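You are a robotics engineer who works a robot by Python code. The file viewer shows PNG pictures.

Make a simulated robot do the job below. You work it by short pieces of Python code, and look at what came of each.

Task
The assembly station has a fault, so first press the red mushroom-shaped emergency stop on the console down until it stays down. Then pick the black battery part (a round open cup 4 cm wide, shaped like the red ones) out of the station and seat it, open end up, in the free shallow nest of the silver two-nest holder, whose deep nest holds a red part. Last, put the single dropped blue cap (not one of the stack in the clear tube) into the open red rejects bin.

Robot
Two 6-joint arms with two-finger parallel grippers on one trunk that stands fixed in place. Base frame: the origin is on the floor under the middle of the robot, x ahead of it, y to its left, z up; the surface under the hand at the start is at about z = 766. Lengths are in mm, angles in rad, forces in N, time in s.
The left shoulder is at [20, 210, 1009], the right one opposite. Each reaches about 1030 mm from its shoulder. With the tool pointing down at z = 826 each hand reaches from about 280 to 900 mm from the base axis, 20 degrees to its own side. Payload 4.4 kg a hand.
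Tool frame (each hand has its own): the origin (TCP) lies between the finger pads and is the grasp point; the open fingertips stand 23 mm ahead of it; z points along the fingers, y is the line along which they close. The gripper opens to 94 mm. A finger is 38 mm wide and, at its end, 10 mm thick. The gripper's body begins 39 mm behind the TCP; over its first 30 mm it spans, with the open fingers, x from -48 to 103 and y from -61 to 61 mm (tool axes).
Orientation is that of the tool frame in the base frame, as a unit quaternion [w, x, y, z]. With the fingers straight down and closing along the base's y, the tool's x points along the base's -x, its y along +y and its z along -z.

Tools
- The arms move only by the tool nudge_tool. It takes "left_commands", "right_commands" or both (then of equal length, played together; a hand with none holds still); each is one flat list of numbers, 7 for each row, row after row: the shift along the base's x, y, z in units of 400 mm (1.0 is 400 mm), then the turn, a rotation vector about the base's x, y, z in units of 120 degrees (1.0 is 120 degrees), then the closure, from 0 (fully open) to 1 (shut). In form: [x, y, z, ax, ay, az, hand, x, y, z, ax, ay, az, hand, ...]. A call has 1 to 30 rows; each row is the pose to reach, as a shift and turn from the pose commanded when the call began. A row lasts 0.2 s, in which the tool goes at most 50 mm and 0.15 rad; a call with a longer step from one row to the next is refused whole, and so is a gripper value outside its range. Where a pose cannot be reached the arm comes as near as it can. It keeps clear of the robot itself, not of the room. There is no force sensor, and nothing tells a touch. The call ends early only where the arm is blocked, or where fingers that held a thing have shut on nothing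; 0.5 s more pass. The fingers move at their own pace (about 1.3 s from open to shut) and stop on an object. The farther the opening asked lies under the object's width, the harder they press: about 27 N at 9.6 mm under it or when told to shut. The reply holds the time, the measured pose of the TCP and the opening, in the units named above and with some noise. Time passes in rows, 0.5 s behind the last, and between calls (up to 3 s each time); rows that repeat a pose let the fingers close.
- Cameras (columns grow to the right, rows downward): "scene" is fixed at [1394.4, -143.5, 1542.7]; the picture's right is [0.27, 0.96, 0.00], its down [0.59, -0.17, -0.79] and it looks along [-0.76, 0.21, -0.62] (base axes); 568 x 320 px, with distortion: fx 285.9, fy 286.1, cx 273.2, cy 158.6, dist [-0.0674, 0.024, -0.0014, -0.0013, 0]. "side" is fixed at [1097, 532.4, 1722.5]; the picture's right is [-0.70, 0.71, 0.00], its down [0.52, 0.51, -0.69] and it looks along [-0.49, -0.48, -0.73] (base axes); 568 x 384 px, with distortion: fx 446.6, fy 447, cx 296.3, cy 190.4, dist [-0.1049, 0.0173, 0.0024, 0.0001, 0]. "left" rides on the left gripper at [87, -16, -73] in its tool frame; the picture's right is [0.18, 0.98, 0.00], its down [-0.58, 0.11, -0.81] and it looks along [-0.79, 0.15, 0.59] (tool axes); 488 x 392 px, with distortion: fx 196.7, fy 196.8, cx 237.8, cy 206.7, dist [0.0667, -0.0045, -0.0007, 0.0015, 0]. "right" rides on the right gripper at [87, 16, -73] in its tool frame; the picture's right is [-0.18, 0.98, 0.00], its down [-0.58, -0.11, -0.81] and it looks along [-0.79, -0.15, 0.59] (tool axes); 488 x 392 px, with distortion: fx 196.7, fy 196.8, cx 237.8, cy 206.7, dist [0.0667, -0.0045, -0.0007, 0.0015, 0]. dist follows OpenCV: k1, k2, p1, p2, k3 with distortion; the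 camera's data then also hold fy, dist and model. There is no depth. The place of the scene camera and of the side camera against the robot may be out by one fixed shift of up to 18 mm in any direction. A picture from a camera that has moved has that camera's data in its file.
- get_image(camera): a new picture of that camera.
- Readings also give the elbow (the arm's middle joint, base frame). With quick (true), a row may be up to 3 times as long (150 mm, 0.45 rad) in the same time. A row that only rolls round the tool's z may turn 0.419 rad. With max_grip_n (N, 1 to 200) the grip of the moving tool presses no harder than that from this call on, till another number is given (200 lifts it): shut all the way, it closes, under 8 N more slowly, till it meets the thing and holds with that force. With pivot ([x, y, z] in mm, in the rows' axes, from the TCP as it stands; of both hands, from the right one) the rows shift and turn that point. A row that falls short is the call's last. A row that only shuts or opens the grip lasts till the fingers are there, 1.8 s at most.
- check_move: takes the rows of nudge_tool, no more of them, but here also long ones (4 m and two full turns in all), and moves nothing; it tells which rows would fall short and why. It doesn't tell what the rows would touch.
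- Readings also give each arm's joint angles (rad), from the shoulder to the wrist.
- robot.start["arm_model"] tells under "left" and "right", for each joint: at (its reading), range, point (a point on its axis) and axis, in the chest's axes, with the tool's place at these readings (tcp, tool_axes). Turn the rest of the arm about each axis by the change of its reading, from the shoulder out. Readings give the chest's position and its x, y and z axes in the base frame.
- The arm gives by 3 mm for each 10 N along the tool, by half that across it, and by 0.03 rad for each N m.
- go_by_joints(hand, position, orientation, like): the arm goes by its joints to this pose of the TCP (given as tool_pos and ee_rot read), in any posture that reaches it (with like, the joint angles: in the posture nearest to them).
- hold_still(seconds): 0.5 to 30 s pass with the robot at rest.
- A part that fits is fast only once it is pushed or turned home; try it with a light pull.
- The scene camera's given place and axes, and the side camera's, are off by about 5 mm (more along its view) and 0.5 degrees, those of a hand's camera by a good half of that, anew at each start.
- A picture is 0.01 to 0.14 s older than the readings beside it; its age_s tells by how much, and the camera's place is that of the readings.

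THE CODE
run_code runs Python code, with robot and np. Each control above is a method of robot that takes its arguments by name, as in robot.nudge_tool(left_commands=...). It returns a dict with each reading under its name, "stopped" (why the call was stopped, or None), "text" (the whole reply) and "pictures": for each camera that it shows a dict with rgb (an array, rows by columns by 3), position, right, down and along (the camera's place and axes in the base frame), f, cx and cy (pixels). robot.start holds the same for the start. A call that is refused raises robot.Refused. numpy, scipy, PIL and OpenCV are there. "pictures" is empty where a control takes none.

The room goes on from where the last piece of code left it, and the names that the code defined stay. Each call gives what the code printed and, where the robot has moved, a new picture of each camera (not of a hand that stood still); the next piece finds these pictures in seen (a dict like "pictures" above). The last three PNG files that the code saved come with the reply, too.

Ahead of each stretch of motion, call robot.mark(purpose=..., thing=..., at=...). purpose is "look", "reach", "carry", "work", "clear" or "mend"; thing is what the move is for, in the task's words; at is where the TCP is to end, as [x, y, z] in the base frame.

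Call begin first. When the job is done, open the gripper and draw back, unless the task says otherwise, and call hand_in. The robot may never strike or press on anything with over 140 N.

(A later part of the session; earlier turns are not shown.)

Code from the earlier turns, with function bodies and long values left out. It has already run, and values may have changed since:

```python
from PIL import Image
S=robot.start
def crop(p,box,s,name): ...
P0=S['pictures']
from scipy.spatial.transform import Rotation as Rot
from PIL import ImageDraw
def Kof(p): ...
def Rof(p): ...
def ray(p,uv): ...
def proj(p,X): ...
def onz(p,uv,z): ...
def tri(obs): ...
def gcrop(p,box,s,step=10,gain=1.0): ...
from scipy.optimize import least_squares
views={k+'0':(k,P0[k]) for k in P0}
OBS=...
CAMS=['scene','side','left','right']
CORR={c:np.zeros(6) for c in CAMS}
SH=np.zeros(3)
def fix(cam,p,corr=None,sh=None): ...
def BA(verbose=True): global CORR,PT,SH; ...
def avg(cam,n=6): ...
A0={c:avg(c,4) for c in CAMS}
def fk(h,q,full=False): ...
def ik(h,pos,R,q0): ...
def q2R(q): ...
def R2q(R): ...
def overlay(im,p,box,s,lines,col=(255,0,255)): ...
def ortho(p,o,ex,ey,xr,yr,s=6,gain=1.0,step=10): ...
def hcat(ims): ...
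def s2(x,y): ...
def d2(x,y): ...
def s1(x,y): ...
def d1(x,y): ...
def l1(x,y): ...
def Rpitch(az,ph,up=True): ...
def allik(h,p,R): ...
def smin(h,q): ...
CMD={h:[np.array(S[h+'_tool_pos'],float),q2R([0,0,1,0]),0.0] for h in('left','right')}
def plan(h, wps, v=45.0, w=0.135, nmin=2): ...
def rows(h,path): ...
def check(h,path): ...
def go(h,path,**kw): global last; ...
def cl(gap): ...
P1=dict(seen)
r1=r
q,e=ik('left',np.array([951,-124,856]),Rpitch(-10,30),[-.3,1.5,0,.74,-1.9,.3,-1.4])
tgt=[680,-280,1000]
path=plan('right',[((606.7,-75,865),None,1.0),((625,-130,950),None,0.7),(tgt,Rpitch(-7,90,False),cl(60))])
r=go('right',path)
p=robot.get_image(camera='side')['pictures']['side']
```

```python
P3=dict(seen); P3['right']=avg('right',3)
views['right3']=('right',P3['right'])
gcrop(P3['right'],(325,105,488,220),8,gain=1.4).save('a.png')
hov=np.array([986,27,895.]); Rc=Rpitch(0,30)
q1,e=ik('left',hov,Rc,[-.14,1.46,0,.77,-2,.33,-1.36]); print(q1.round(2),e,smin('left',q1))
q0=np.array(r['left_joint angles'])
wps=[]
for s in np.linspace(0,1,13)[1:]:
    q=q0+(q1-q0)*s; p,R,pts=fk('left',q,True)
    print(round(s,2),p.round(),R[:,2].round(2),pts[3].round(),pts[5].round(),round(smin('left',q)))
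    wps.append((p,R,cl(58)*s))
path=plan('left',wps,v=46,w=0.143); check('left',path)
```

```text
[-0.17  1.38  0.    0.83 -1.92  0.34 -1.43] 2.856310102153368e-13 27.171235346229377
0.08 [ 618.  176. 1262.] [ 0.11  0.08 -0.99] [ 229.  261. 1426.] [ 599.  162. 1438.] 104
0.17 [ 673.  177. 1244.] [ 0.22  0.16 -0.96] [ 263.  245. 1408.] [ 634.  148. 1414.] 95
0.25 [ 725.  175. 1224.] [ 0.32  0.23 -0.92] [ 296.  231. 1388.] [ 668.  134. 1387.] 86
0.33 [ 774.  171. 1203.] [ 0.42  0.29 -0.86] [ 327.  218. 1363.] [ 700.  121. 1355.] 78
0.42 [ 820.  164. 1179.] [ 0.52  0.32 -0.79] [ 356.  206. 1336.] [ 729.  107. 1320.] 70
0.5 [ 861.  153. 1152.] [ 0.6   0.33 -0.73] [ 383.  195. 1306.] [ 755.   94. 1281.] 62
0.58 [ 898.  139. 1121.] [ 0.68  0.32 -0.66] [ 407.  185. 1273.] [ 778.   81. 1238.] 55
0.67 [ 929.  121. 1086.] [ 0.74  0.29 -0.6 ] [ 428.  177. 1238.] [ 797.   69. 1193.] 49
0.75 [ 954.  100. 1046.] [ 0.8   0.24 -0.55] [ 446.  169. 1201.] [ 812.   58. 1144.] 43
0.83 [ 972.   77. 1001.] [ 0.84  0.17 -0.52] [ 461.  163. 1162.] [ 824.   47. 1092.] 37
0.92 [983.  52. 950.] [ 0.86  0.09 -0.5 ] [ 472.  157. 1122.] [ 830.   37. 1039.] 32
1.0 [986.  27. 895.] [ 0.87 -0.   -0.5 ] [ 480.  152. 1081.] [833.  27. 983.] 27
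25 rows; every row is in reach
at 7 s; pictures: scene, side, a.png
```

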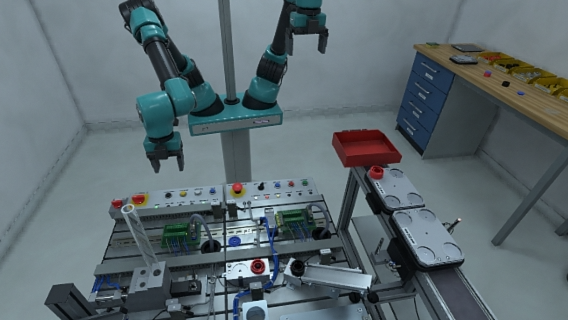

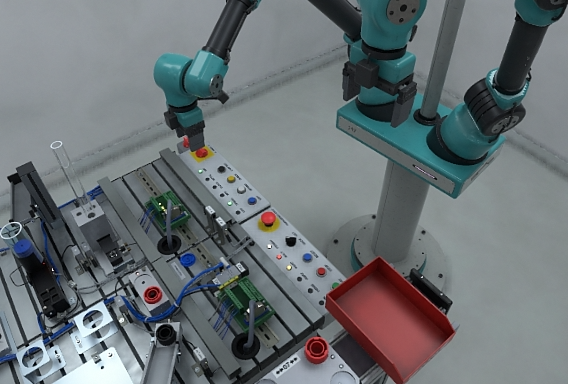

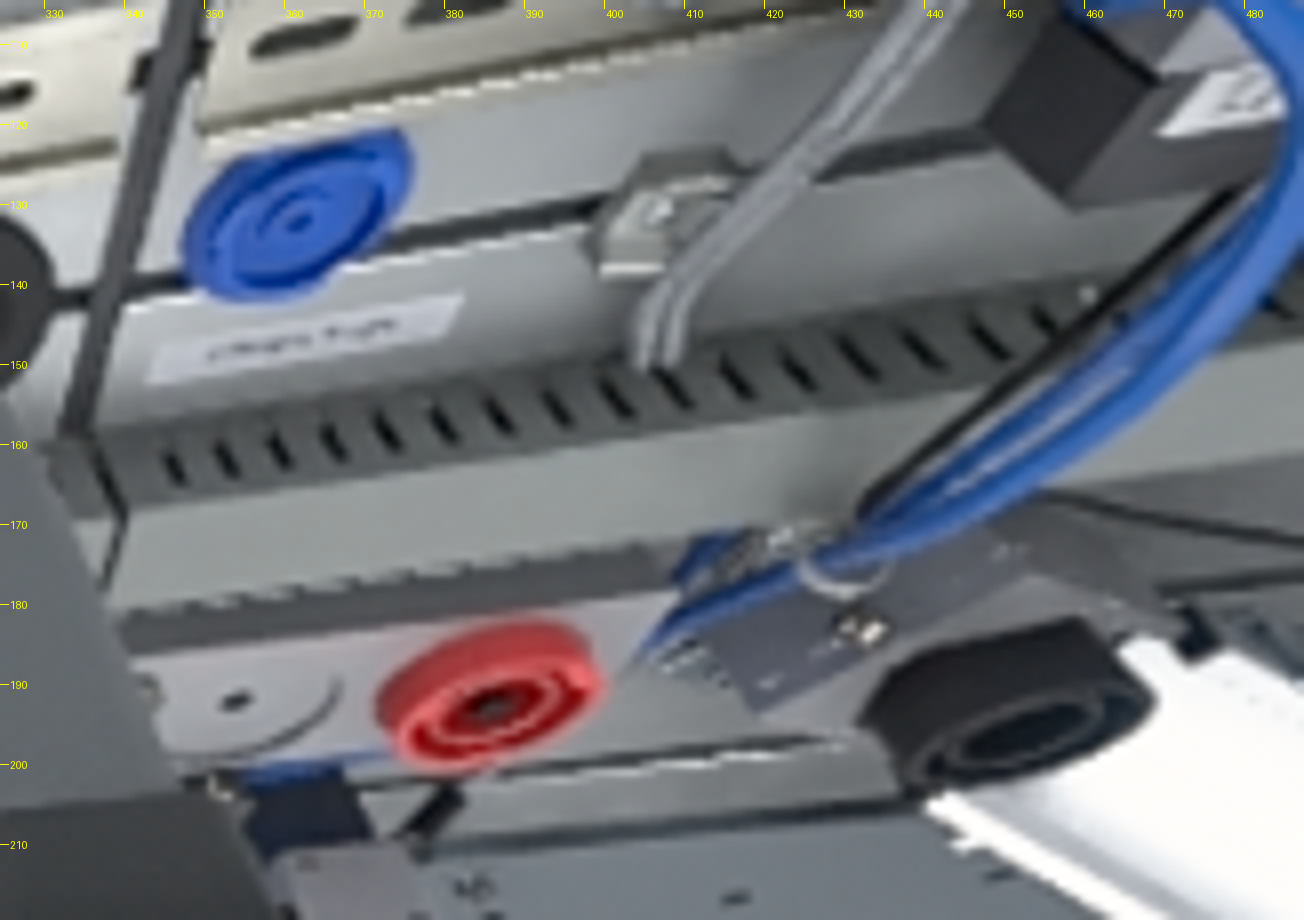

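```python
OBS['right3']=dict(cap=(361.9,132.3),nest=(353.9,192.1),red=(386.1,192.9),black=(452.3,196.5))
BA(False); print({k:PT[k].round(1) for k in('cap','nest','red','black')})
robot.mark(purpose='reach',thing='black battery part',at=hov.tolist())
r=go('left',path)
P4={c:avg(c,3) for c in CAMS}; r4=r
gcrop(P4['left'],(130,50,350,240),5,gain=1.6).save('a.png')
```

```text
{'cap': array([ 838.3, -124.4,  786.8]), 'nest': array([ 960.2, -126.7,  813.1]), 'red': array([963.9, -76.5, 824.5]), 'black': array([997.9,  27.3, 832.8])}
rows 25 stopped None t 12.5 pos [987.2, 28.6, 894.6] err [ 1.2  1.6 -0.4] [ 0.007  0.002 -0.   ] gap 57.7 q [-0.168, 1.382, 0.0, 0.822, -1.906, 0.34, -1.445]
at 12 s; pictures: scene, left, side, a.png
```

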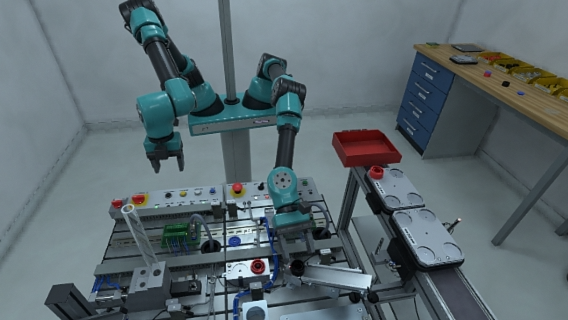

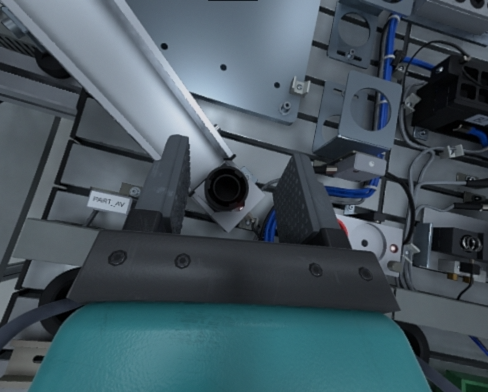

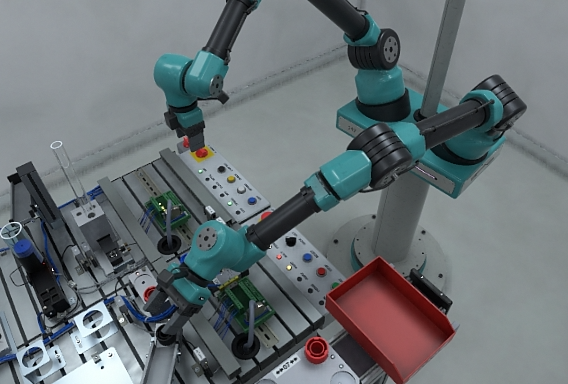

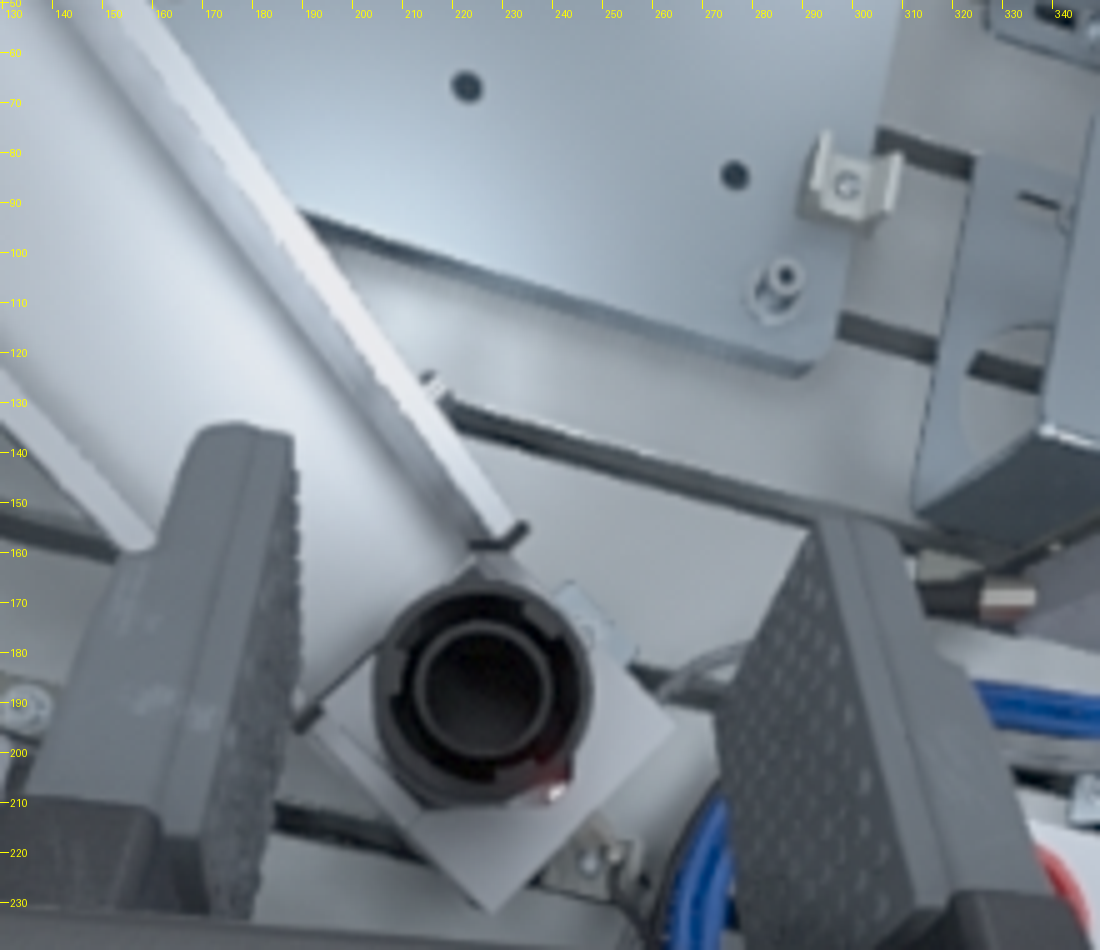

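```python
views['left4']=('left',P4['left'])
gcrop(P4['left'],(320,140,430,280),7,gain=1.2).save('a.png')
hcat([gcrop(A0['left'],(120,115,180,235),7,gain=1.8),gcrop(A0['left'],(285,145,355,255),7,gain=1.8)]).save('b.png')
hcat([gcrop(A0['right'],(125,140,195,250),7,gain=1.8),gcrop(A0['right'],(300,110,360,230),7,gain=1.8)]).save('c.png')
```

```text
at 12 s; pictures: a.png, b.png, c.png
```

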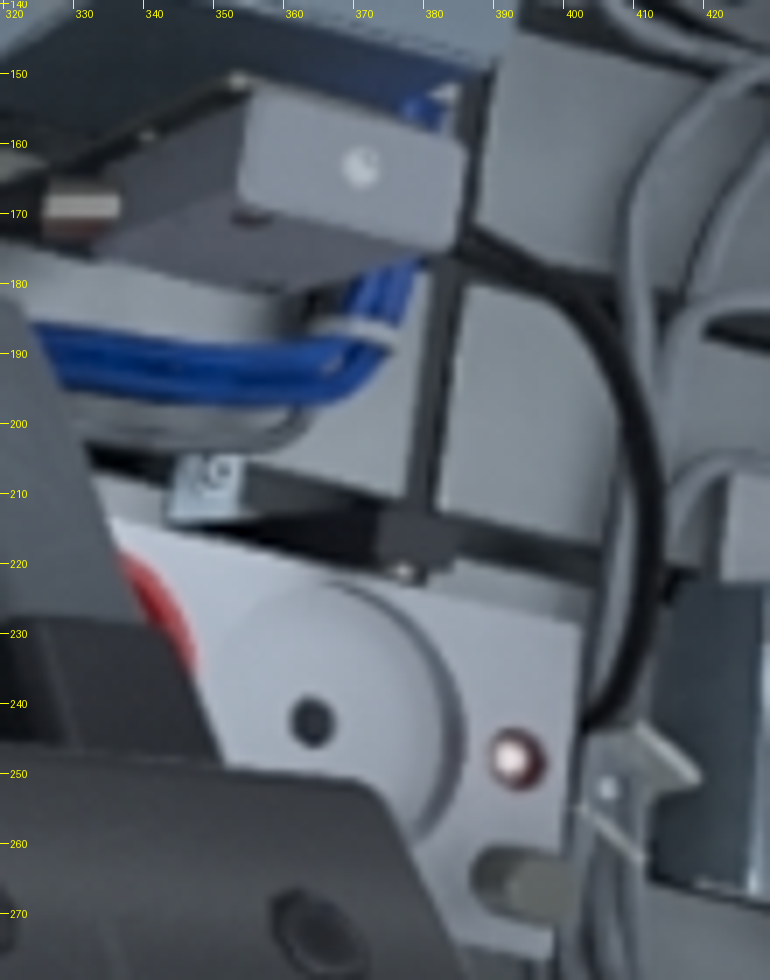

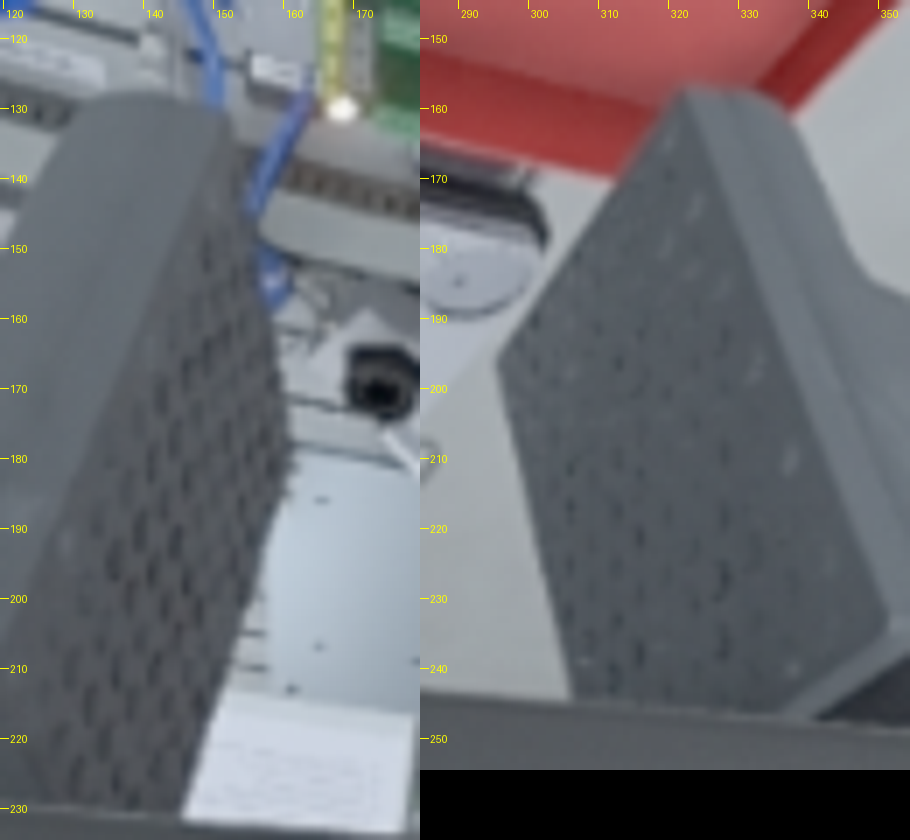

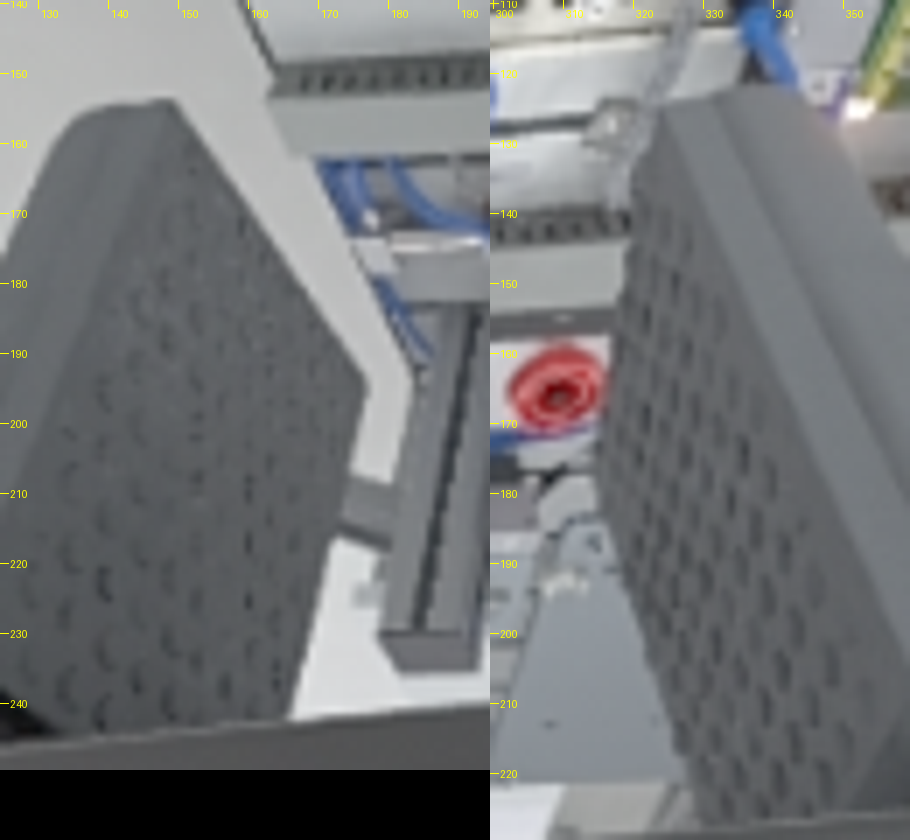

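```python
OBS['left4']=dict(black=(226,187.3),nest=(364.2,242.7),hled=(392.8,248),sens=(371.1,163.4),ph1=(276.5,84.5),ph2=(223,66.8))
OBS['side0'].update(sens=d2(354,424),ph1=d2(253,825)); OBS['scene0'].update(sens=s2(390,455))
OBS['left0'].update(ph1=(165.4,185.9),ph2=(181.6,188.9))
PADS=[('left',94,1,-1,(152,130)),('left',94,-1,-1,(161.3,179.5)),('left',94,1,1,(321.8,157)),('left',94,-1,1,(295.3,196)),
('left',57.7,1,-1,(188,136.7)),('left',57.7,1,1,(292.8,152.5)),('left',57.7,-1,1,(272.3,193)),
('right',94,1,-1,(149.2,153.5)),('right',94,-1,-1,(177.5,194)),('right',94,1,1,(324.2,124.7)),('right',94,-1,1,(314.3,175))]
def intool(p,r,h):
    T=np.array(r[h+'_tool_pos']);R=q2R(r[h+'_ee_rot']);q=dict(p);q['position']=R.T@(p['position']-T)
    for k in('right','down','along'):q[k]=R.T@p[k]
    return q
for h,p,rr in(('left',P0['left'],S),('left',P4['left'],r4),('right',P0['right'],S),('right',P1['right'],r1),('right',P4['right'],r4)):
    q=intool(p,rr,h);print(h,q['position'].round(1),q['along'].round(4),q['right'].round(4))
```

```text
left [ 86.7 -13.2 -72.9] [-0.7933  0.1487  0.5904] [ 0.1834  0.983  -0.0012]
left [ 86.6 -15.9 -73.5] [-0.7919  0.1503  0.5918] [ 0.1845  0.9828 -0.0029]
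right [ 87.1  17.  -74.3] [-0.7926 -0.1486  0.5913] [-1.840e-01  9.829e-01  5.000e-04]
right [ 87.1  16.4 -73.4] [-0.7916 -0.1501  0.5922] [-1.868e-01  9.824e-01 -5.000e-04]
right [ 86.6  14.9 -72.7] [-0.7926 -0.1478  0.5914] [-1.838e-01  9.829e-01 -6.000e-04]
at 12 s; pictures: none, as the robot has not moved
```

```python
def nom(h):
    s=1 if h=='left' else -1;q=dict(P0[h]);a=np.array([-.7923,.149*s,.5915]);a/=np.linalg.norm(a);ri=np.array([.1848*s,.9828,0]);ri-=a*(ri@a);ri/=np.linalg.norm(ri)
    q.update(position=np.array([87,-16.*s,-73.2]),along=a,right=ri,down=np.cross(a,ri));return q
VC={}
def V(v,co=None,sh=None,vc=None):
    cam,p=views[v];q=fix(cam,p,co,sh);d=(VC if vc is None else vc).get(v)
    return q if d is None else fix('x',q,{'x':d})
def BA(show=()):
    global CORR,SH,PT,VC,PADP
    names=sorted({n for o in OBS.values() for n in o if sum(n in oo for oo in OBS.values())>1})
    hv=[v for v in OBS if views[v][0] in('left','right')];k0=30+6*len(hv)
    X0=[tri([(views[v][1],o[n]) for v,o in OBS.items() if n in o])[0] for n in names]
    def un(x): return {c:x[6*i:6*i+6] for i,c in enumerate(CAMS)},x[24:27],x[27:30],dict(zip(hv,x[30:k0].reshape(-1,6))),dict(zip(names,x[k0:].reshape(-1,3)))
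    def res(x):
        co,sh,pp,vc,pt=un(x); r=[]
        for v,o in OBS.items():
            q=V(v,co,sh,vc); ns=[n for n in o if n in pt]
            r+=list(((proj(q,[pt[n] for n in ns])-np.array([o[n] for n in ns]))/(0.3 if v not in hv else 0.4)).ravel())
        for h,g,sx,sy,uv in PADS:
            r+=list((proj(fix(h,nom(h),co),[sx*(18.5+pp[0]),sy*(g/2+pp[1]),22.5+pp[2]])[0]-uv)/1.0)
        r+=list(pp/np.array([1,.7,1]))
        for c in CAMS:
            k=1 if c in('scene','side') else .55
            r+=list(co[c][:3]/(np.array([3,3,5])*k))+list(co[c][3:]/(0.006*k))
        for v in hv: r+=list(vc[v][:3]/.7)+list(vc[v][3:]/.002)
        r+=list(sh/8); return np.array(r)
    s=least_squares(res,np.r_[np.zeros(k0),np.ravel(X0)],x_scale='jac',loss='soft_l1',f_scale=2)
    CORR,SH,PADP,VC,PT=un(s.x)
    sd_=np.sqrt(np.diag(np.linalg.inv(s.jac.T@s.jac)))[k0:].reshape(-1,3)
    print('cost',round(s.cost,1),'shift',SH.round(1),'pad',(PADP+[18.5,0,22.5]).round(1))
    for c in CAMS: print(c,CORR[c][:3].round(1),np.degrees(CORR[c][3:]).round(2))
    for n,e in zip(names,sd_):
        if n in show: print(n,PT[n].round(1),e.round(1),[round(float(np.linalg.norm(proj(V(v),PT[n])[0]-o[n])),1) for v,o in OBS.items() if n in o])
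BA(('black','nest','red','cap','hled','sens','ph1','ph2','yellow'))
views['side0']=('side',A0['side']);views['scene0']=('scene',A0['scene'])
def circ(c,rad,z=None,n=48):
    a=np.linspace(0,2*np.pi,n+1);return np.c_[c[0]+rad*np.cos(a),c[1]+rad*np.sin(a),np.full(n+1,c[2] if z is None else z)]
def dots(im,p,box,s,pts,col):
    d=ImageDraw.Draw(im)
    for x,y in (proj(p,pts)-np.array(box[:2])+.5)*s: d.ellipse([x-1,y-1,x+1,y+1],fill=col)
    return im
def show(p,c,curves,mm=38,size=480,gain=1.8):
    u=proj(p,c)[0];h=int(np.abs(proj(p,circ(c,mm))-u).max())+1;box=(int(u[0])-h,int(u[1])-h,int(u[0])+h,int(u[1])+h);s=max(1,size//(2*h))
    im=gcrop(p,box,s,gain=gain)
    for cv,col in zip(curves,[(255,0,255),(0,255,0),(0,255,255),(255,128,0)]*3): dots(im,p,box,s,cv,col)
    return im
def vcat(ims):
    o=Image.new('RGB',(max(i.width for i in ims),sum(i.height for i in ims)));y=0
    for i in ims:o.paste(i,(0,y));y+=i.height
    return o
def quad(ims): return vcat([hcat(ims[:2]),hcat(ims[2:])])
b=PT['black'];vs=('scene0','side0','right3','left4')
quad([show(V(v),b,[circ(b,20),circ(b,20,b[2]-22.5),circ(b,12)]) for v in vs]).save('a.png')
n_=PT['nest'];rd=PT['red']
quad([show(V(v),(n_+rd)/2,[circ(n_,21),circ(n_,21,n_[2]+2.5),circ(rd,20)],mm=55,size=600,gain=1) for v in vs]).save('b.png')
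for n,a,bb,c in [('tray1',(642,262),(720,553),(227.8,232)),('tray2',(587,371),(576,560),(264.5,195))]:
    print(n,tri([(V('scene0'),s2(*a)),(V('side0'),d2(*bb)),(V('left4'),c),(V('right3'),(453.5,176.3) if n=='tray1' else (419.5,193.8))]))
```

```text
cost 19.4 shift [ 4.6 -5.4 -4.2] pad [18.4  1.2 22. ]
scene [-1.2  0.4  0.2] [-0.09  0.37  0.71]
side [-0.2  0.8 -1.2] [-0.06  0.22  0.08]
left [ 0.2 -0.7  0.9] [ 0.16 -0.12 -0.03]
right [1.  0.9 4.3] [ 0.06  0.05 -0.05]
black [1003.6   29.3  831.7] [1.1 0.7 1.8] [0.2, 0.3, 0.5, 0.1, 0.2]
cap [ 843.6 -123.3  784.6] [1.1 0.8 1.7] [0.1, 0.2, 0.0, 0.2, 0.0]
hled [ 963.1 -154.1  814.9] [1.1 0.9 1.7] [0.3, 0.1, 0.4, 0.3, 0.2]
nest [ 965.8 -125.3  811.1] [1.1 0.8 1.7] [0.3, 0.3, 0.2, 0.3, 0.1]
ph1 [1144.4  -22.7  788.2] [1.4 1.  1.9] [0.1, 0.1, 0.1]
ph2 [1152.5   42.7  787.7] [6.2 1.  7.1] [0.1, 0.0]
red [969.4 -75.1 822.9] [1.2 0.8 1.7] [0.1, 0.0, 0.2, 0.0]
sens [1036.8  -96.   850.3] [1.2 1.  1.7] [0.3, 0.3, 0.3]
yellow [610.  -75.  765.6] [1.7 1.3 2.5] [0.0, 0.0]
tray1 (array([964. ,  23.2, 816. ]), [1.6, 0.3, 1.0, 0.7])
tray2 (array([1003.9,  -11.1,  815.5]), [0.8, 0.9, 0.3, 0.9])
at 12 s; pictures: a.png, b.png
```

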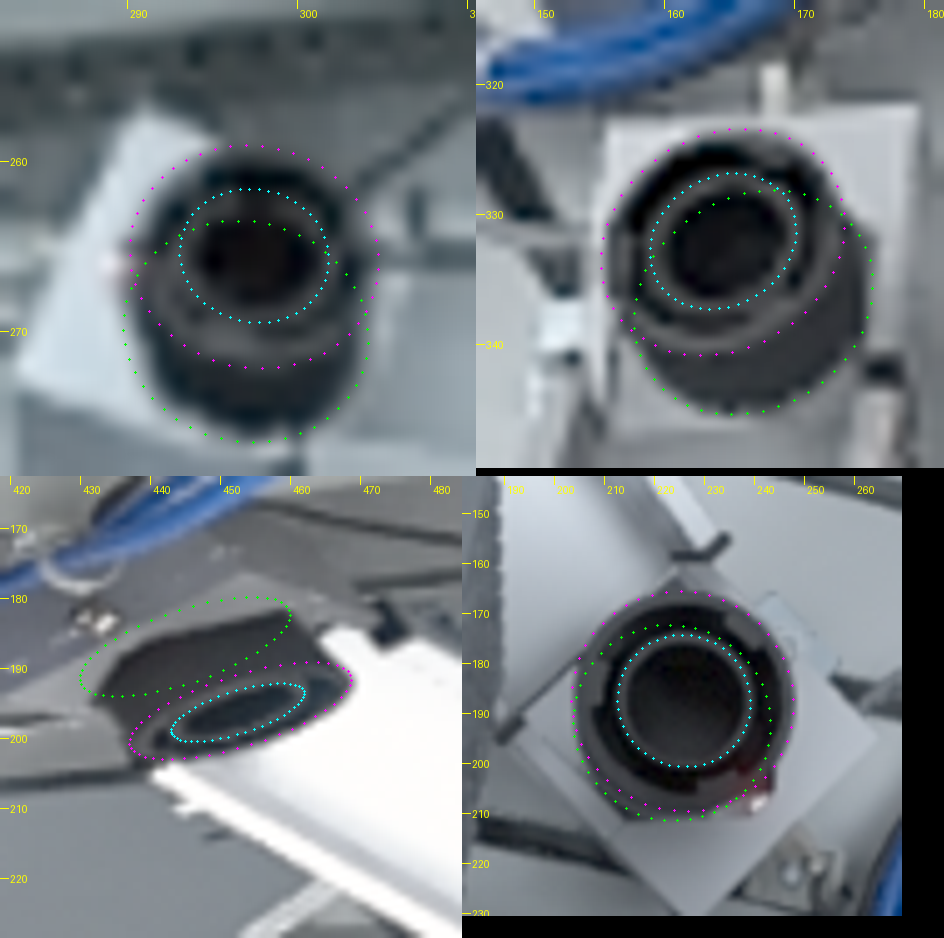

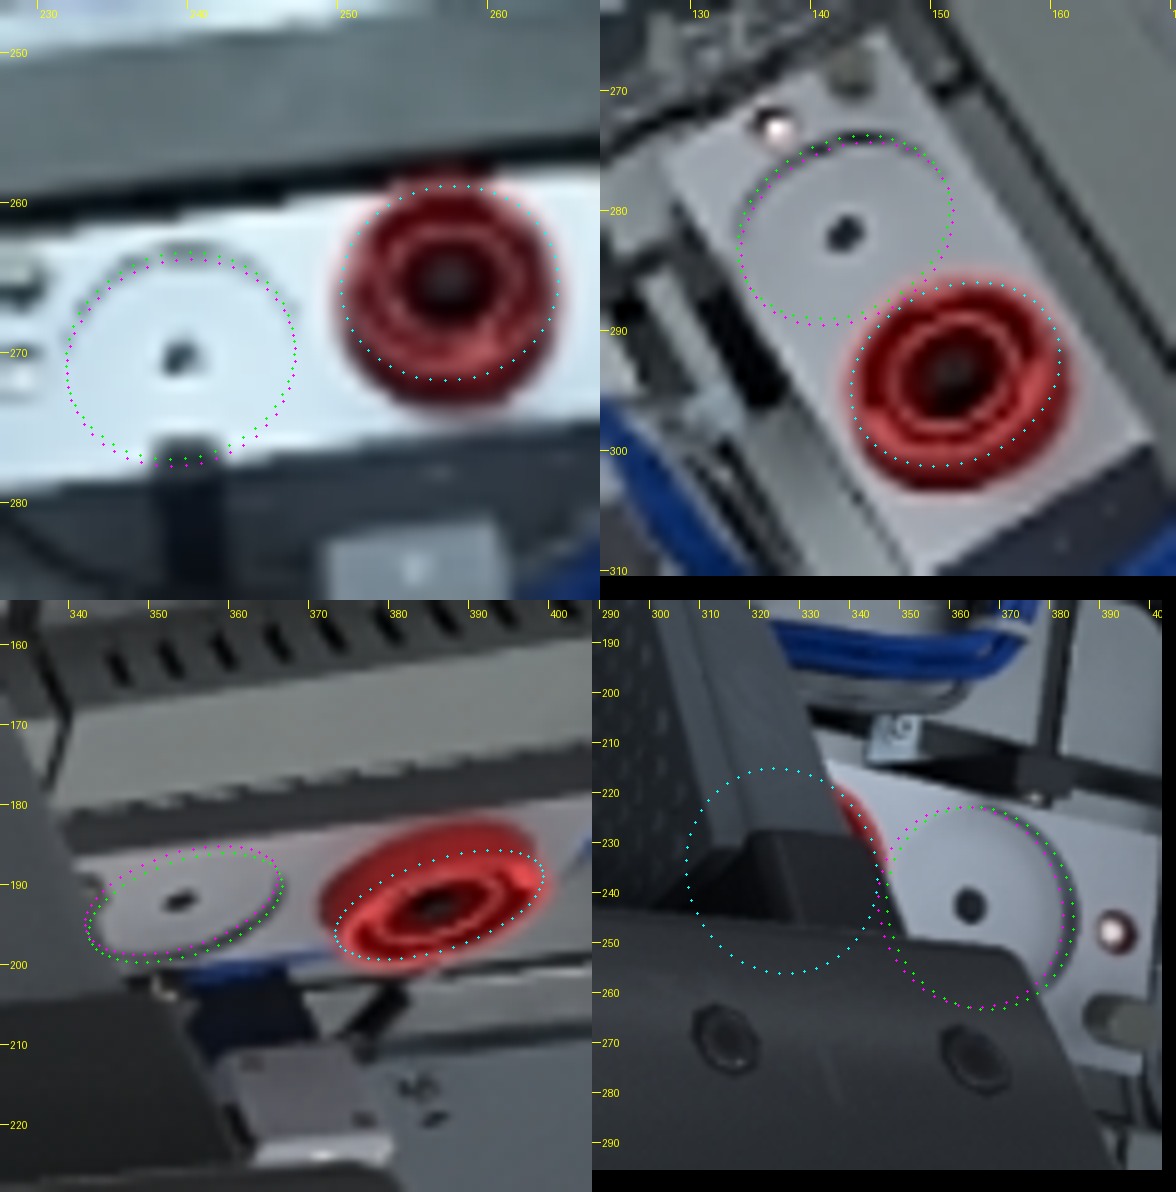

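```python
print('rail near',tri([(V('scene0'),(306.8,263.8)),(V('side0'),(176.6,341.6)),(V('left4'),(191,193))]))
print('rail far',tri([(V('scene0'),(299.6,277)),(V('side0'),(153.6,341.8)),(V('left4'),(227.5,158.5))]))
for ph in(27,30):
  for c,az in(((1003.6,29.3,822.5),0),((1003.6,29.3,822.5),-3),((965.8,-125.3,824.3),-10),((965.8,-125.3,824.3),-13)):
    R=Rpitch(az,ph);p=np.array(c)+2.5*np.array([np.cos(np.radians(az)),np.sin(np.radians(az)),0])-R@np.array([-18.5,0,22.5])
    q,e=ik('left',p,R,[-.2,1.46,0,.8,-1.8,.35,-1.5]);print(ph,az,p.round(1),q.round(2),round(e,1),round(smin('left',q),1))
def est(h,r,p=None):
    R=q2R(r[h+'_ee_rot']);o=[np.array(r[h+'_tool_pos']),fk(h,r[h+'_joint angles'])[0]]
    if p is not None:o.append(p['position']-R@nom(h)['position'])
    print('est',[(x-CMD[h][0]).round(1) for x in o]);return np.mean(o,0)
est('left',r4,P4['left'])
check('left',plan('left',[((995,27.8,850),Rc,cl(52)),((993,27.8,895),Rc,None),((957,-125.5,885),Rpitch(-10,30),None),((957.5,-125.5,851),None,None)]))
```

```text
rail near (array([997. ,  59.7, 819. ]), [1.1, 1.3, 0.7])
rail far (array([1032.8,   27.7,  823.3]), [1.7, 0.8, 2.3])
27 0 [994.5  29.3 849.2] [-0.13  1.48  0.    0.72 -2.12  0.32 -1.25] 0.0 27.1
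27 -3 [994.5  29.8 849.2] [-0.11  1.47  0.    0.73 -2.2   0.26 -1.21] 0.0 25.1
27 -10 [ 956.8 -123.7  851. ] [-0.28  1.55  0.    0.69 -2.08  0.29 -1.29] 0.0 24.0
27 -13 [ 956.9 -123.2  851. ] [-0.26  1.54  0.    0.7  -2.16  0.24 -1.25] 0.0 22.1
30 0 [995.9  29.3 849.8] [-0.15  1.49  0.    0.69 -1.87  0.32 -1.49] 0.0 21.2
30 -3 [995.9  29.7 849.8] [-0.14  1.48  0.    0.71 -1.92  0.26 -1.47] 0.0 19.7
30 -10 [ 958.2 -124.   851.6] [-0.31  1.56  0.    0.65 -1.79  0.3  -1.56] 0.0 17.7
30 -13 [ 958.3 -123.6  851.6] [-0.29  1.55  0.    0.67 -1.84  0.24 -1.55] 0.0 16.4
est [array([ 1.2,  1.6, -0.4]), array([1.1, 1.9, 0.7]), array([ 0.7,  1.5, -0.6])]
9 rows; every row is in reach
at 12 s; pictures: scene, side
```

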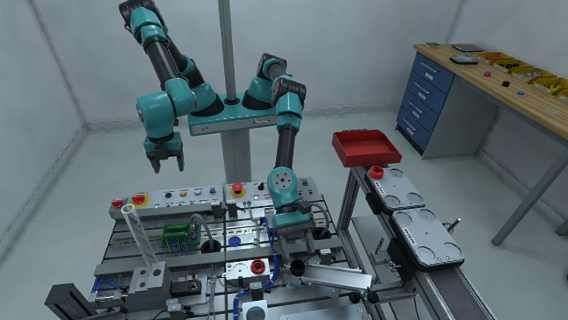

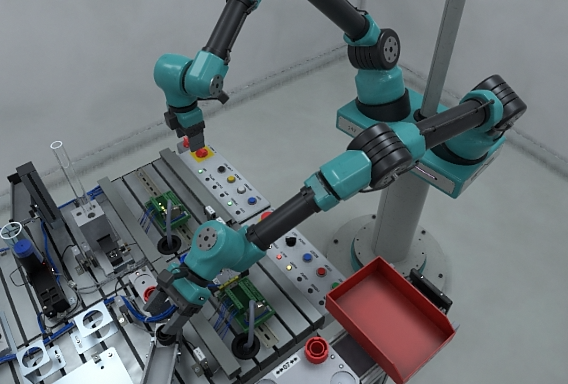

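```python
CMD['left'][0]=CMD['left'][0]+np.array([0.9,1.7,0])
PH=28;Rc=Rpitch(0,PH)
gp=np.array([1003.6+2.5,29.3,823.0])-Rc@np.array([-18.5,0,22.5]);print(gp)
robot.mark(purpose='reach',thing='black battery part',at=gp.tolist())
r=go('left',plan('left',[(gp+[-1,0,18],Rc,cl(48)),(gp,Rc,cl(48))],v=10))
P5={c:avg(c,3) for c in CAMS}; r5=r; est('left',r,P5['left'])
gcrop(P5['left'],(160,110,320,240),7,gain=1.8).save('a.png')
hcat([gcrop(P5['scene'],(275,235,320,285),12,gain=1.8),gcrop(P5['right'],(405,165,488,245),8,gain=1.8)]).save('b.png')
```

```text
[994.91890307  29.3        849.89764063]
rows 7 stopped None t 14.1 pos [994.6, 29.1, 850.7] err [-0.3 -0.2  0.8] [-0.003  0.004 -0.002] gap 47.9 q [-0.136, 1.484, 0.0, 0.712, -2.026, 0.314, -1.339]
est [array([-0.3, -0.2,  0.8]), array([-0. , -0.4, -0.4]), array([-0.1, -0.2,  1.8])]
at 14 s; pictures: scene, left, side, a.png, b.png
```

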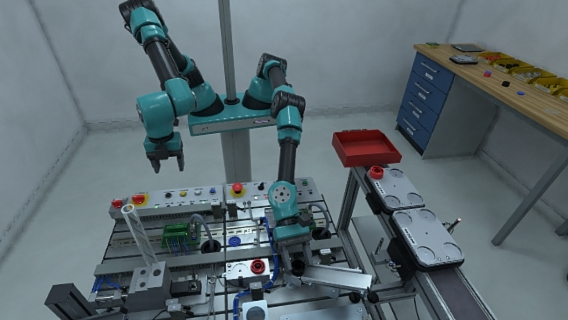

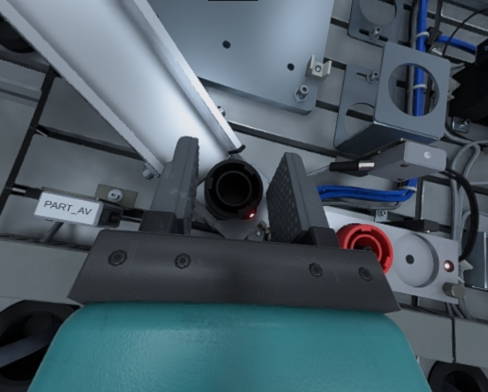

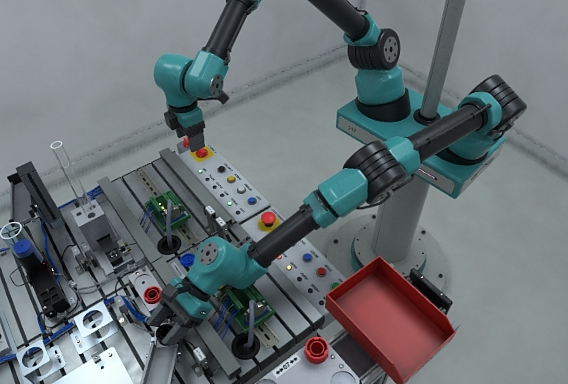

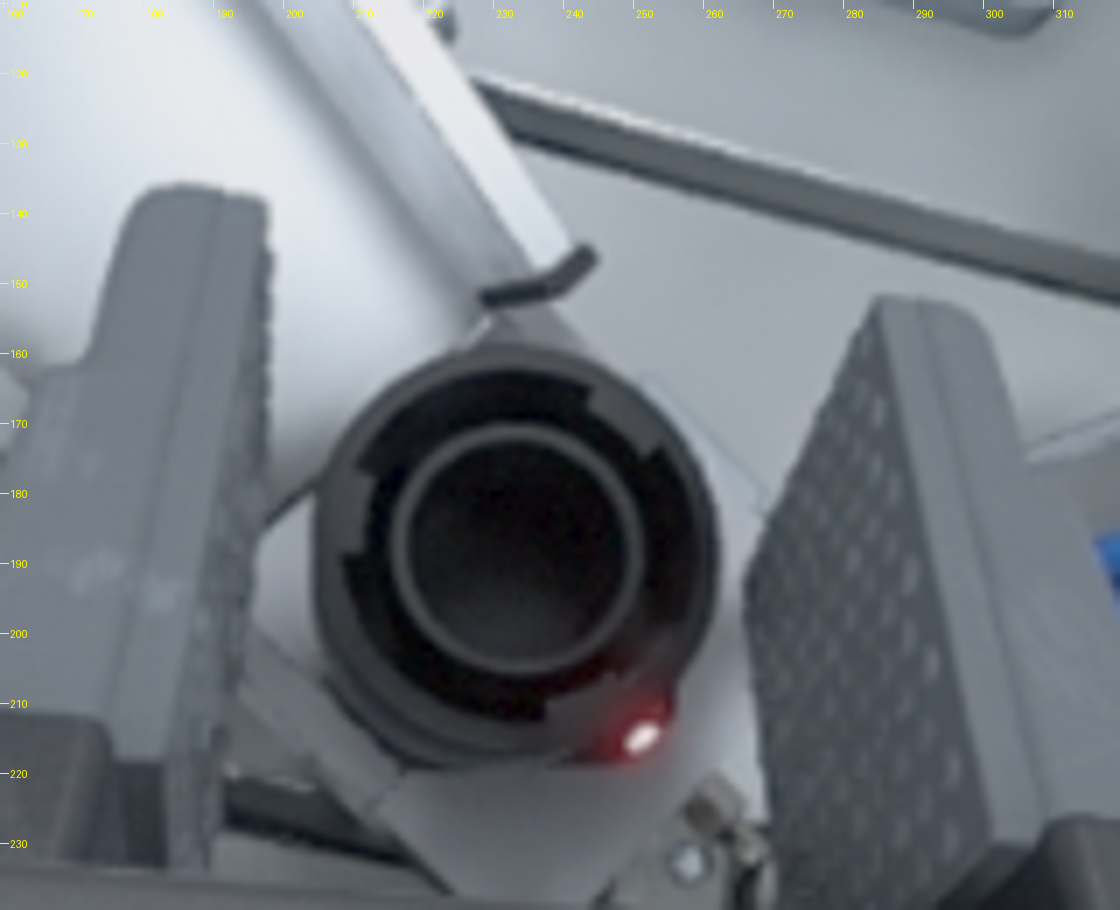

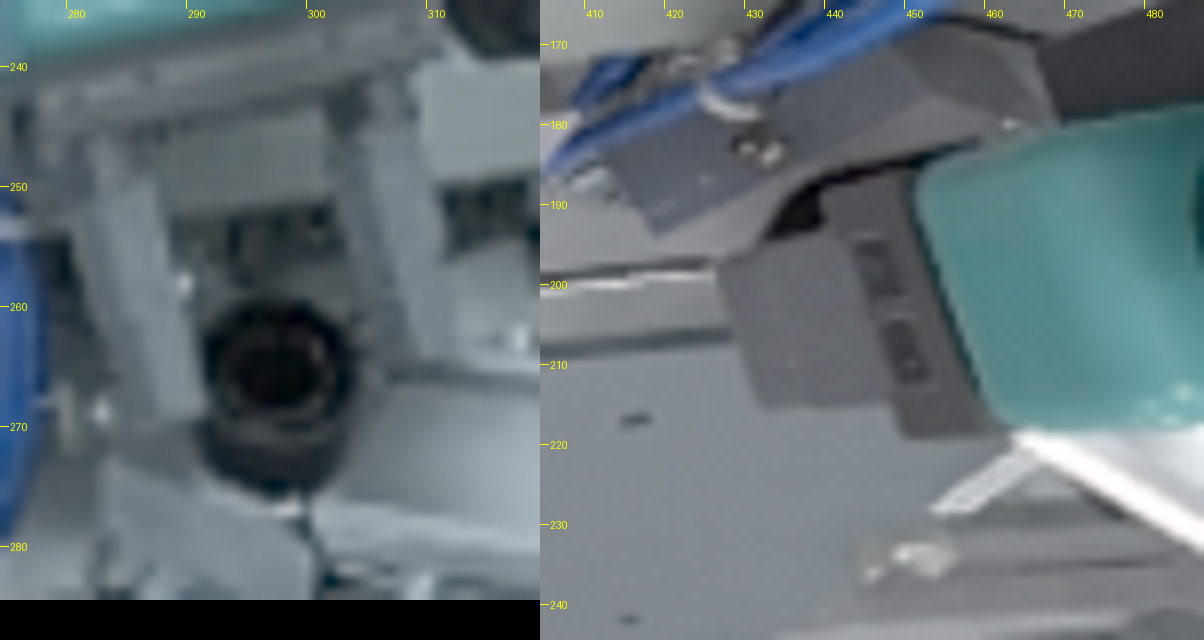

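```python
from scipy.ndimage import map_coordinates
views['left5']=('left',P5['left'])
def blob(p,uv,rad,dark=True):
    g=np.asarray(p['rgb']).astype(float).mean(2);u,v=uv
    for _ in range(4):
        Y,X=np.mgrid[int(v-rad-1):int(v+rad+3),int(u-rad-1):int(u+rad+3)];m=(X-u)**2+(Y-v)**2<=rad**2;a=g[Y,X]*(-1 if dark else 1)
        lo,hi=np.percentile(a[m],[15,97]);w=np.clip((a-lo)/(hi-lo)-.3,0,.5)*m;u,v=(w*X).sum()/w.sum(),(w*Y).sum()/w.sum()
    return (round(u,2),round(v,2))
def ringfit(p,c,rad,sr=1.5,mode='ridge',angs=None,ch=None):
    g=np.asarray(p['rgb']).astype(float);g=g.mean(2) if ch is None else g@np.array(ch);c=np.array(c,float)
    for it in range(3):
        pts=[];rs=np.linspace(rad-sr,rad+sr,41)
        for a in np.radians(np.arange(0,360,6) if angs is None else angs):
            X=np.c_[c[0]+rs*np.cos(a),c[1]+rs*np.sin(a),np.full(41,c[2])];uv=proj(p,X);val=map_coordinates(g,[uv[:,1],uv[:,0]],order=3)
            if mode!='ridge': val=np.gradient(val)*(1 if mode=='up' else -1)
            pts.append(X[np.argmax(val),:2])
        pts=np.array(pts);s=least_squares(lambda x:np.linalg.norm(pts-x[:2],axis=1)-x[2],[c[0],c[1],rad],loss='cauchy',f_scale=.2)
        c[:2]=s.x[:2];rad=s.x[2]
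    return c,rad
for v,uv in(('left4',(226,187.3)),('left5',(233.4,187.8))):
    c,rad=ringfit(V(v),onz(V(v),uv,831),11.7);c2,rad2=ringfit(V(v),c,19.5,mode='up',angs=np.arange(-110,100,5));print(v,c.round(2),round(rad,2),c2.round(2),round(rad2,2),V(v)['position'].round(1))
    OBS[v]['black']=tuple(proj(V(v),c)[0])
p=P5['left'] 
```

```text
left4 [1003.91   29.    831.  ] 11.56 [1004.04   28.92  831.  ] 20.17 [ 967.6   43.1 1005.9]
left5 [1004.32   28.45  831.  ] 11.76 [1004.58   28.25  831.  ] 20.49 [972.3  45.3 962.2]
Traceback (most recent call last):
  File "code21", line 23, in <module>
    OBS[v]['black']=tuple(proj(V(v),c)[0])
    ~~~^^^
KeyError: 'left5'
at 14 s; pictures: none, as the robot has not moved
```

```python
def fused(h,p,r,cmd=None):
    n=nom(h);Rn=Rof(n);Rcam=Rof(p).T@Rn;Rr=q2R(r[h+'_ee_rot'])
    R=Rot.from_matrix([Rcam,Rr]).mean().as_matrix()
    o=[p['position']-R@n['position'],np.array(r[h+'_tool_pos'])]+([np.array(cmd)] if cmd is not None else [])
    T=np.mean(o,0);q=dict(p);q['position']=T+R@n['position']
    for k in('right','down','along'):q[k]=R@n[k]
    q['T']=T;q['R']=R;return q
views['left4']=('left',fused('left',P4['left'],r4,hov+[.9,1.7,0]))
views['left5']=('left',fused('left',P5['left'],r5,gp))
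p=P5['left']
c,rad=ringfit(V('left5'),onz(V('left5'),(233.4,187.8),831),11.7)
OBS['left5']=dict(black=tuple(proj(V('left5'),c)[0]),nest=blob(p,(409.5,259),7),hled=blob(p,(448.5,266.5),4,False),sens=blob(p,(427,155),6,False),ph1=blob(p,(290.5,67),6),ph2=blob(p,(226,44),6))
print(OBS['left5'])
p=P4['left']
OBS['left4'].update(nest=blob(p,(364.2,242.7),6),sens=blob(p,(371,163.4),5,False),ph1=blob(p,(276.5,84.5),5),ph2=blob(p,(223,66.8),5))
PADS+=[('left',47.9,1,-1,(197.3,138)),('left',47.9,1,1,(284.6,151.7)),('left',47.9,-1,1,(265.7,193))]
BA(('black','nest','red','cap','hled','sens','ph1','ph2','yellow'))
for v in('left4','left5'):
    c2,rad2=ringfit(V(v),PT['black'],19.8,mode='up',angs=np.arange(-110,100,5));print(v,c2.round(2),rad2)
def finger(T,R,gap,sy,th=0):
    pts=[(x,sy*(gap/2+th),22.3) for x in np.linspace(-18.5,18.5,14)]+[(sx*18.5,sy*(gap/2+th),z) for z in np.linspace(-30,22.3,18) for sx in(1,-1)]
    return T+np.array(pts)@R.T
T5,R5=views['left5'][1]['T'],views['left5'][1]['R'];print('corner',T5+R5@[-18.5,0,22.3])
b=PT['black']
def withrgb(v,p): q=V(v);q['rgb']=p['rgb'];return q
quad([show(q,b,[circ(b,20),finger(T5,R5,50,1),finger(T5,R5,50,-1),finger(T5,R5,50,1,10)],mm=50,size=640) for q in(withrgb('scene0',P5['scene']),withrgb('side0',P5['side']),withrgb('right3',P5['right']),V('left5'))]).save('a.png')
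ortho(V('left5'),(0,0,PT['nest'][2]),(0,-1,0),(-1,0,0),(40,180),(-1020,-930),8).save('b.png')
```

```text
{'black': (np.float64(233.67054238308683), np.float64(187.81741076746403)), 'nest': (np.float64(409.45), np.float64(258.93)), 'hled': (np.float64(446.4), np.float64(265.43)), 'sens': (np.float64(426.51), np.float64(154.75)), 'ph1': (np.float64(290.35), np.float64(66.51)), 'ph2': (np.float64(226.01), np.float64(44.11))}
cost 21.2 shift [ 4.7 -5.7 -4. ] pad [18.4  1.1 21.8]
scene [-1.3  0.5  0.2] [-0.08  0.37  0.73]
side [-0.2  0.8 -1.4] [-0.05  0.22  0.09]
left [ 0.1 -0.6  0.9] [ 0.15 -0.13 -0.05]
right [1.  0.9 4.2] [ 0.07  0.07 -0.05]
black [1003.7   29.1  831.9] [1.  0.6 1.7] [0.2, 0.3, 0.5, 0.1, 0.2, 0.0]
cap [ 843.7 -123.4  784.7] [1.  0.7 1.6] [0.1, 0.2, 0.1, 0.2, 0.0]
hled [ 963.5 -154.3  814.8] [1.  0.9 1.6] [0.3, 0.2, 0.4, 0.3, 0.1, 0.2]
nest [ 965.9 -125.5  811.4] [1.  0.8 1.5] [0.2, 0.3, 0.2, 0.3, 0.3, 0.2]
ph1 [1144.6  -22.8  788. ] [1.3 0.8 1.7] [0.0, 0.1, 0.1, 0.1]
ph2 [1153.8   42.9  786.4] [3.9 0.7 4.1] [0.2, 0.1, 0.1]
red [969.5 -75.2 823. ] [1.1 0.7 1.6] [0.1, 0.0, 0.2, 0.0]
sens [1036.9  -96.   850.4] [1.  0.9 1.5] [0.2, 0.3, 0.3, 0.1]
yellow [610.1 -75.1 765.7] [1.7 1.3 2.5] [0.0, 0.0]
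left4 [1004.02   29.01  831.85] 20.108445895787675
left5 [1003.99   28.94  831.85] 20.178035106896044
corner [1005.65912932   29.04178729  823.90766085]
at 14 s; pictures: a.png, b.png
```

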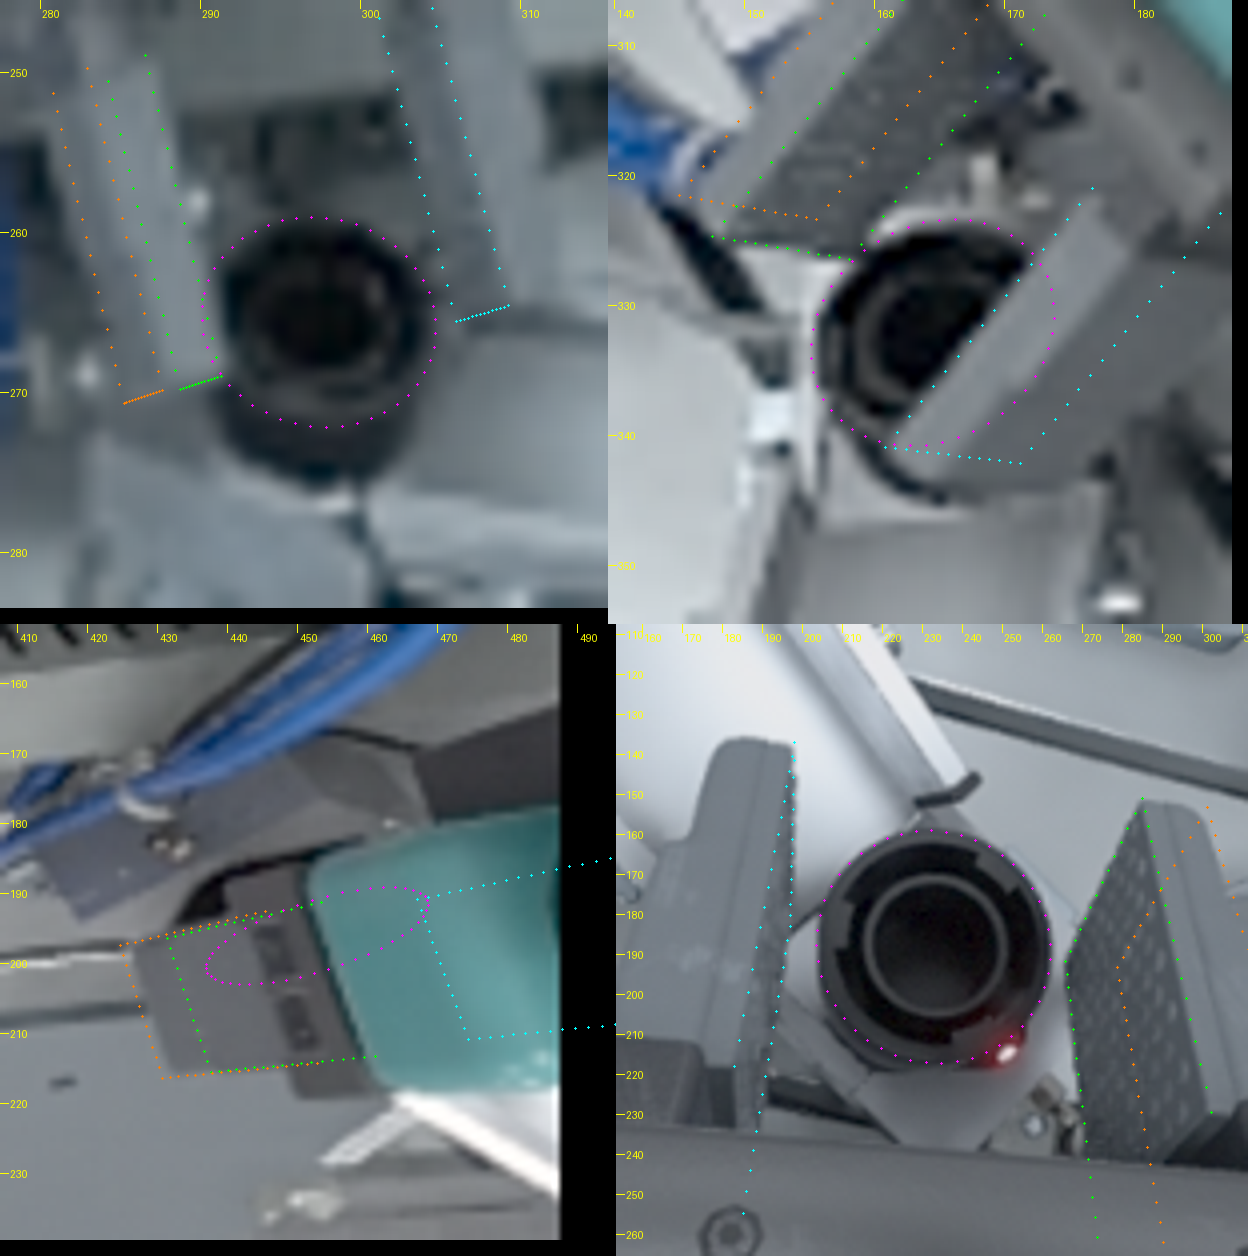

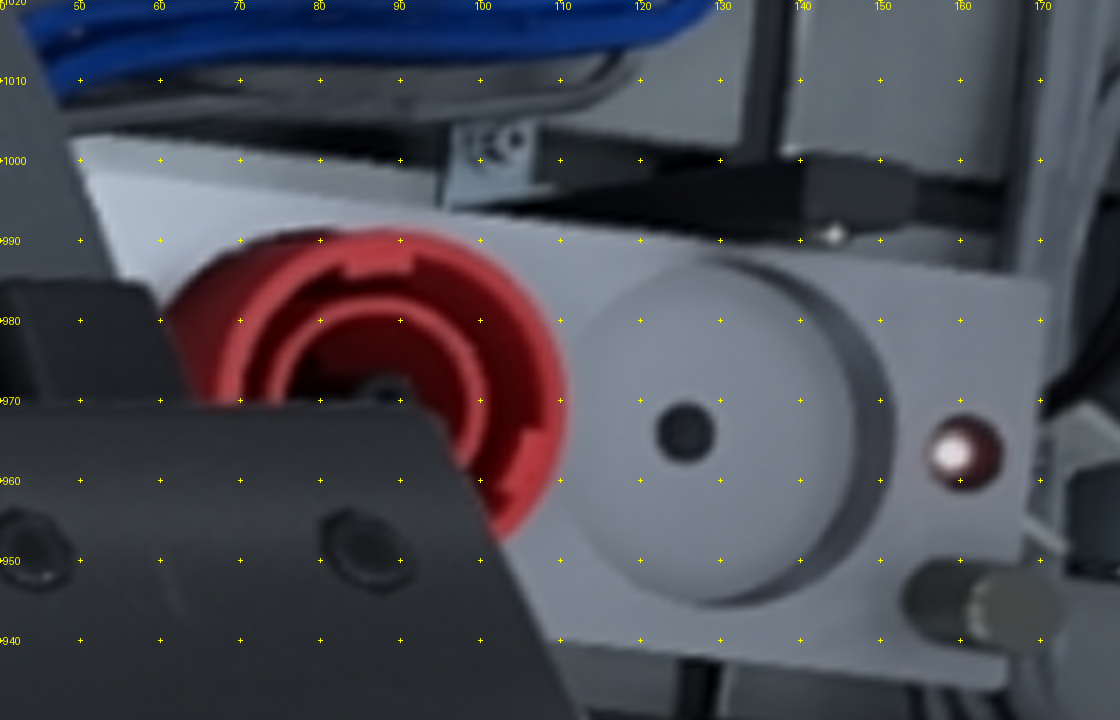

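```python
r=go('left',[(gp,Rc,1.0)],max_grip_n=15)
P6={'left':avg('left',2)};r6=r
def cupintool(p,r,z0=None):
    # cup rim centre relative to the TCP, in level axes of the grasp
    n=fix('left',nom('left'));q=dict(n);q['rgb']=p['rgb'];q['position']=Rc@n['position']
    for k in('right','down','along'):q[k]=Rc@n[k]
    c,rad=ringfit(q,(9.2,0,-18.8),11.6,sr=2.2);c2,rad2=ringfit(q,c,20,mode='up',angs=np.arange(-60,60,4))
    print('cup inner',c.round(2),round(rad,2),'outer',c2.round(2),round(rad2,2));return c,rad
cupintool(P5['left'],r5);cupintool(P6['left'],r)
gcrop(P6['left'],(160,110,320,240),7,gain=1.8).save('a.png')
```

```text
rows 1 stopped None t 15.1 pos [994.5, 29.1, 851.0] err [-0.4 -0.2  1.1] [ 0.004  0.003 -0.002] gap 38.9 q [-0.136, 1.484, 0.0, 0.712, -2.033, 0.319, -1.34]
cup inner [  9.1   -0.29 -18.8 ] 11.58 outer [  9.88  -0.48 -18.8 ] 19.8
cup inner [  8.99  -0.05 -18.8 ] 11.61 outer [  9.65  -0.27 -18.8 ] 19.92
at 15 s; pictures: scene, left, side, a.png
```

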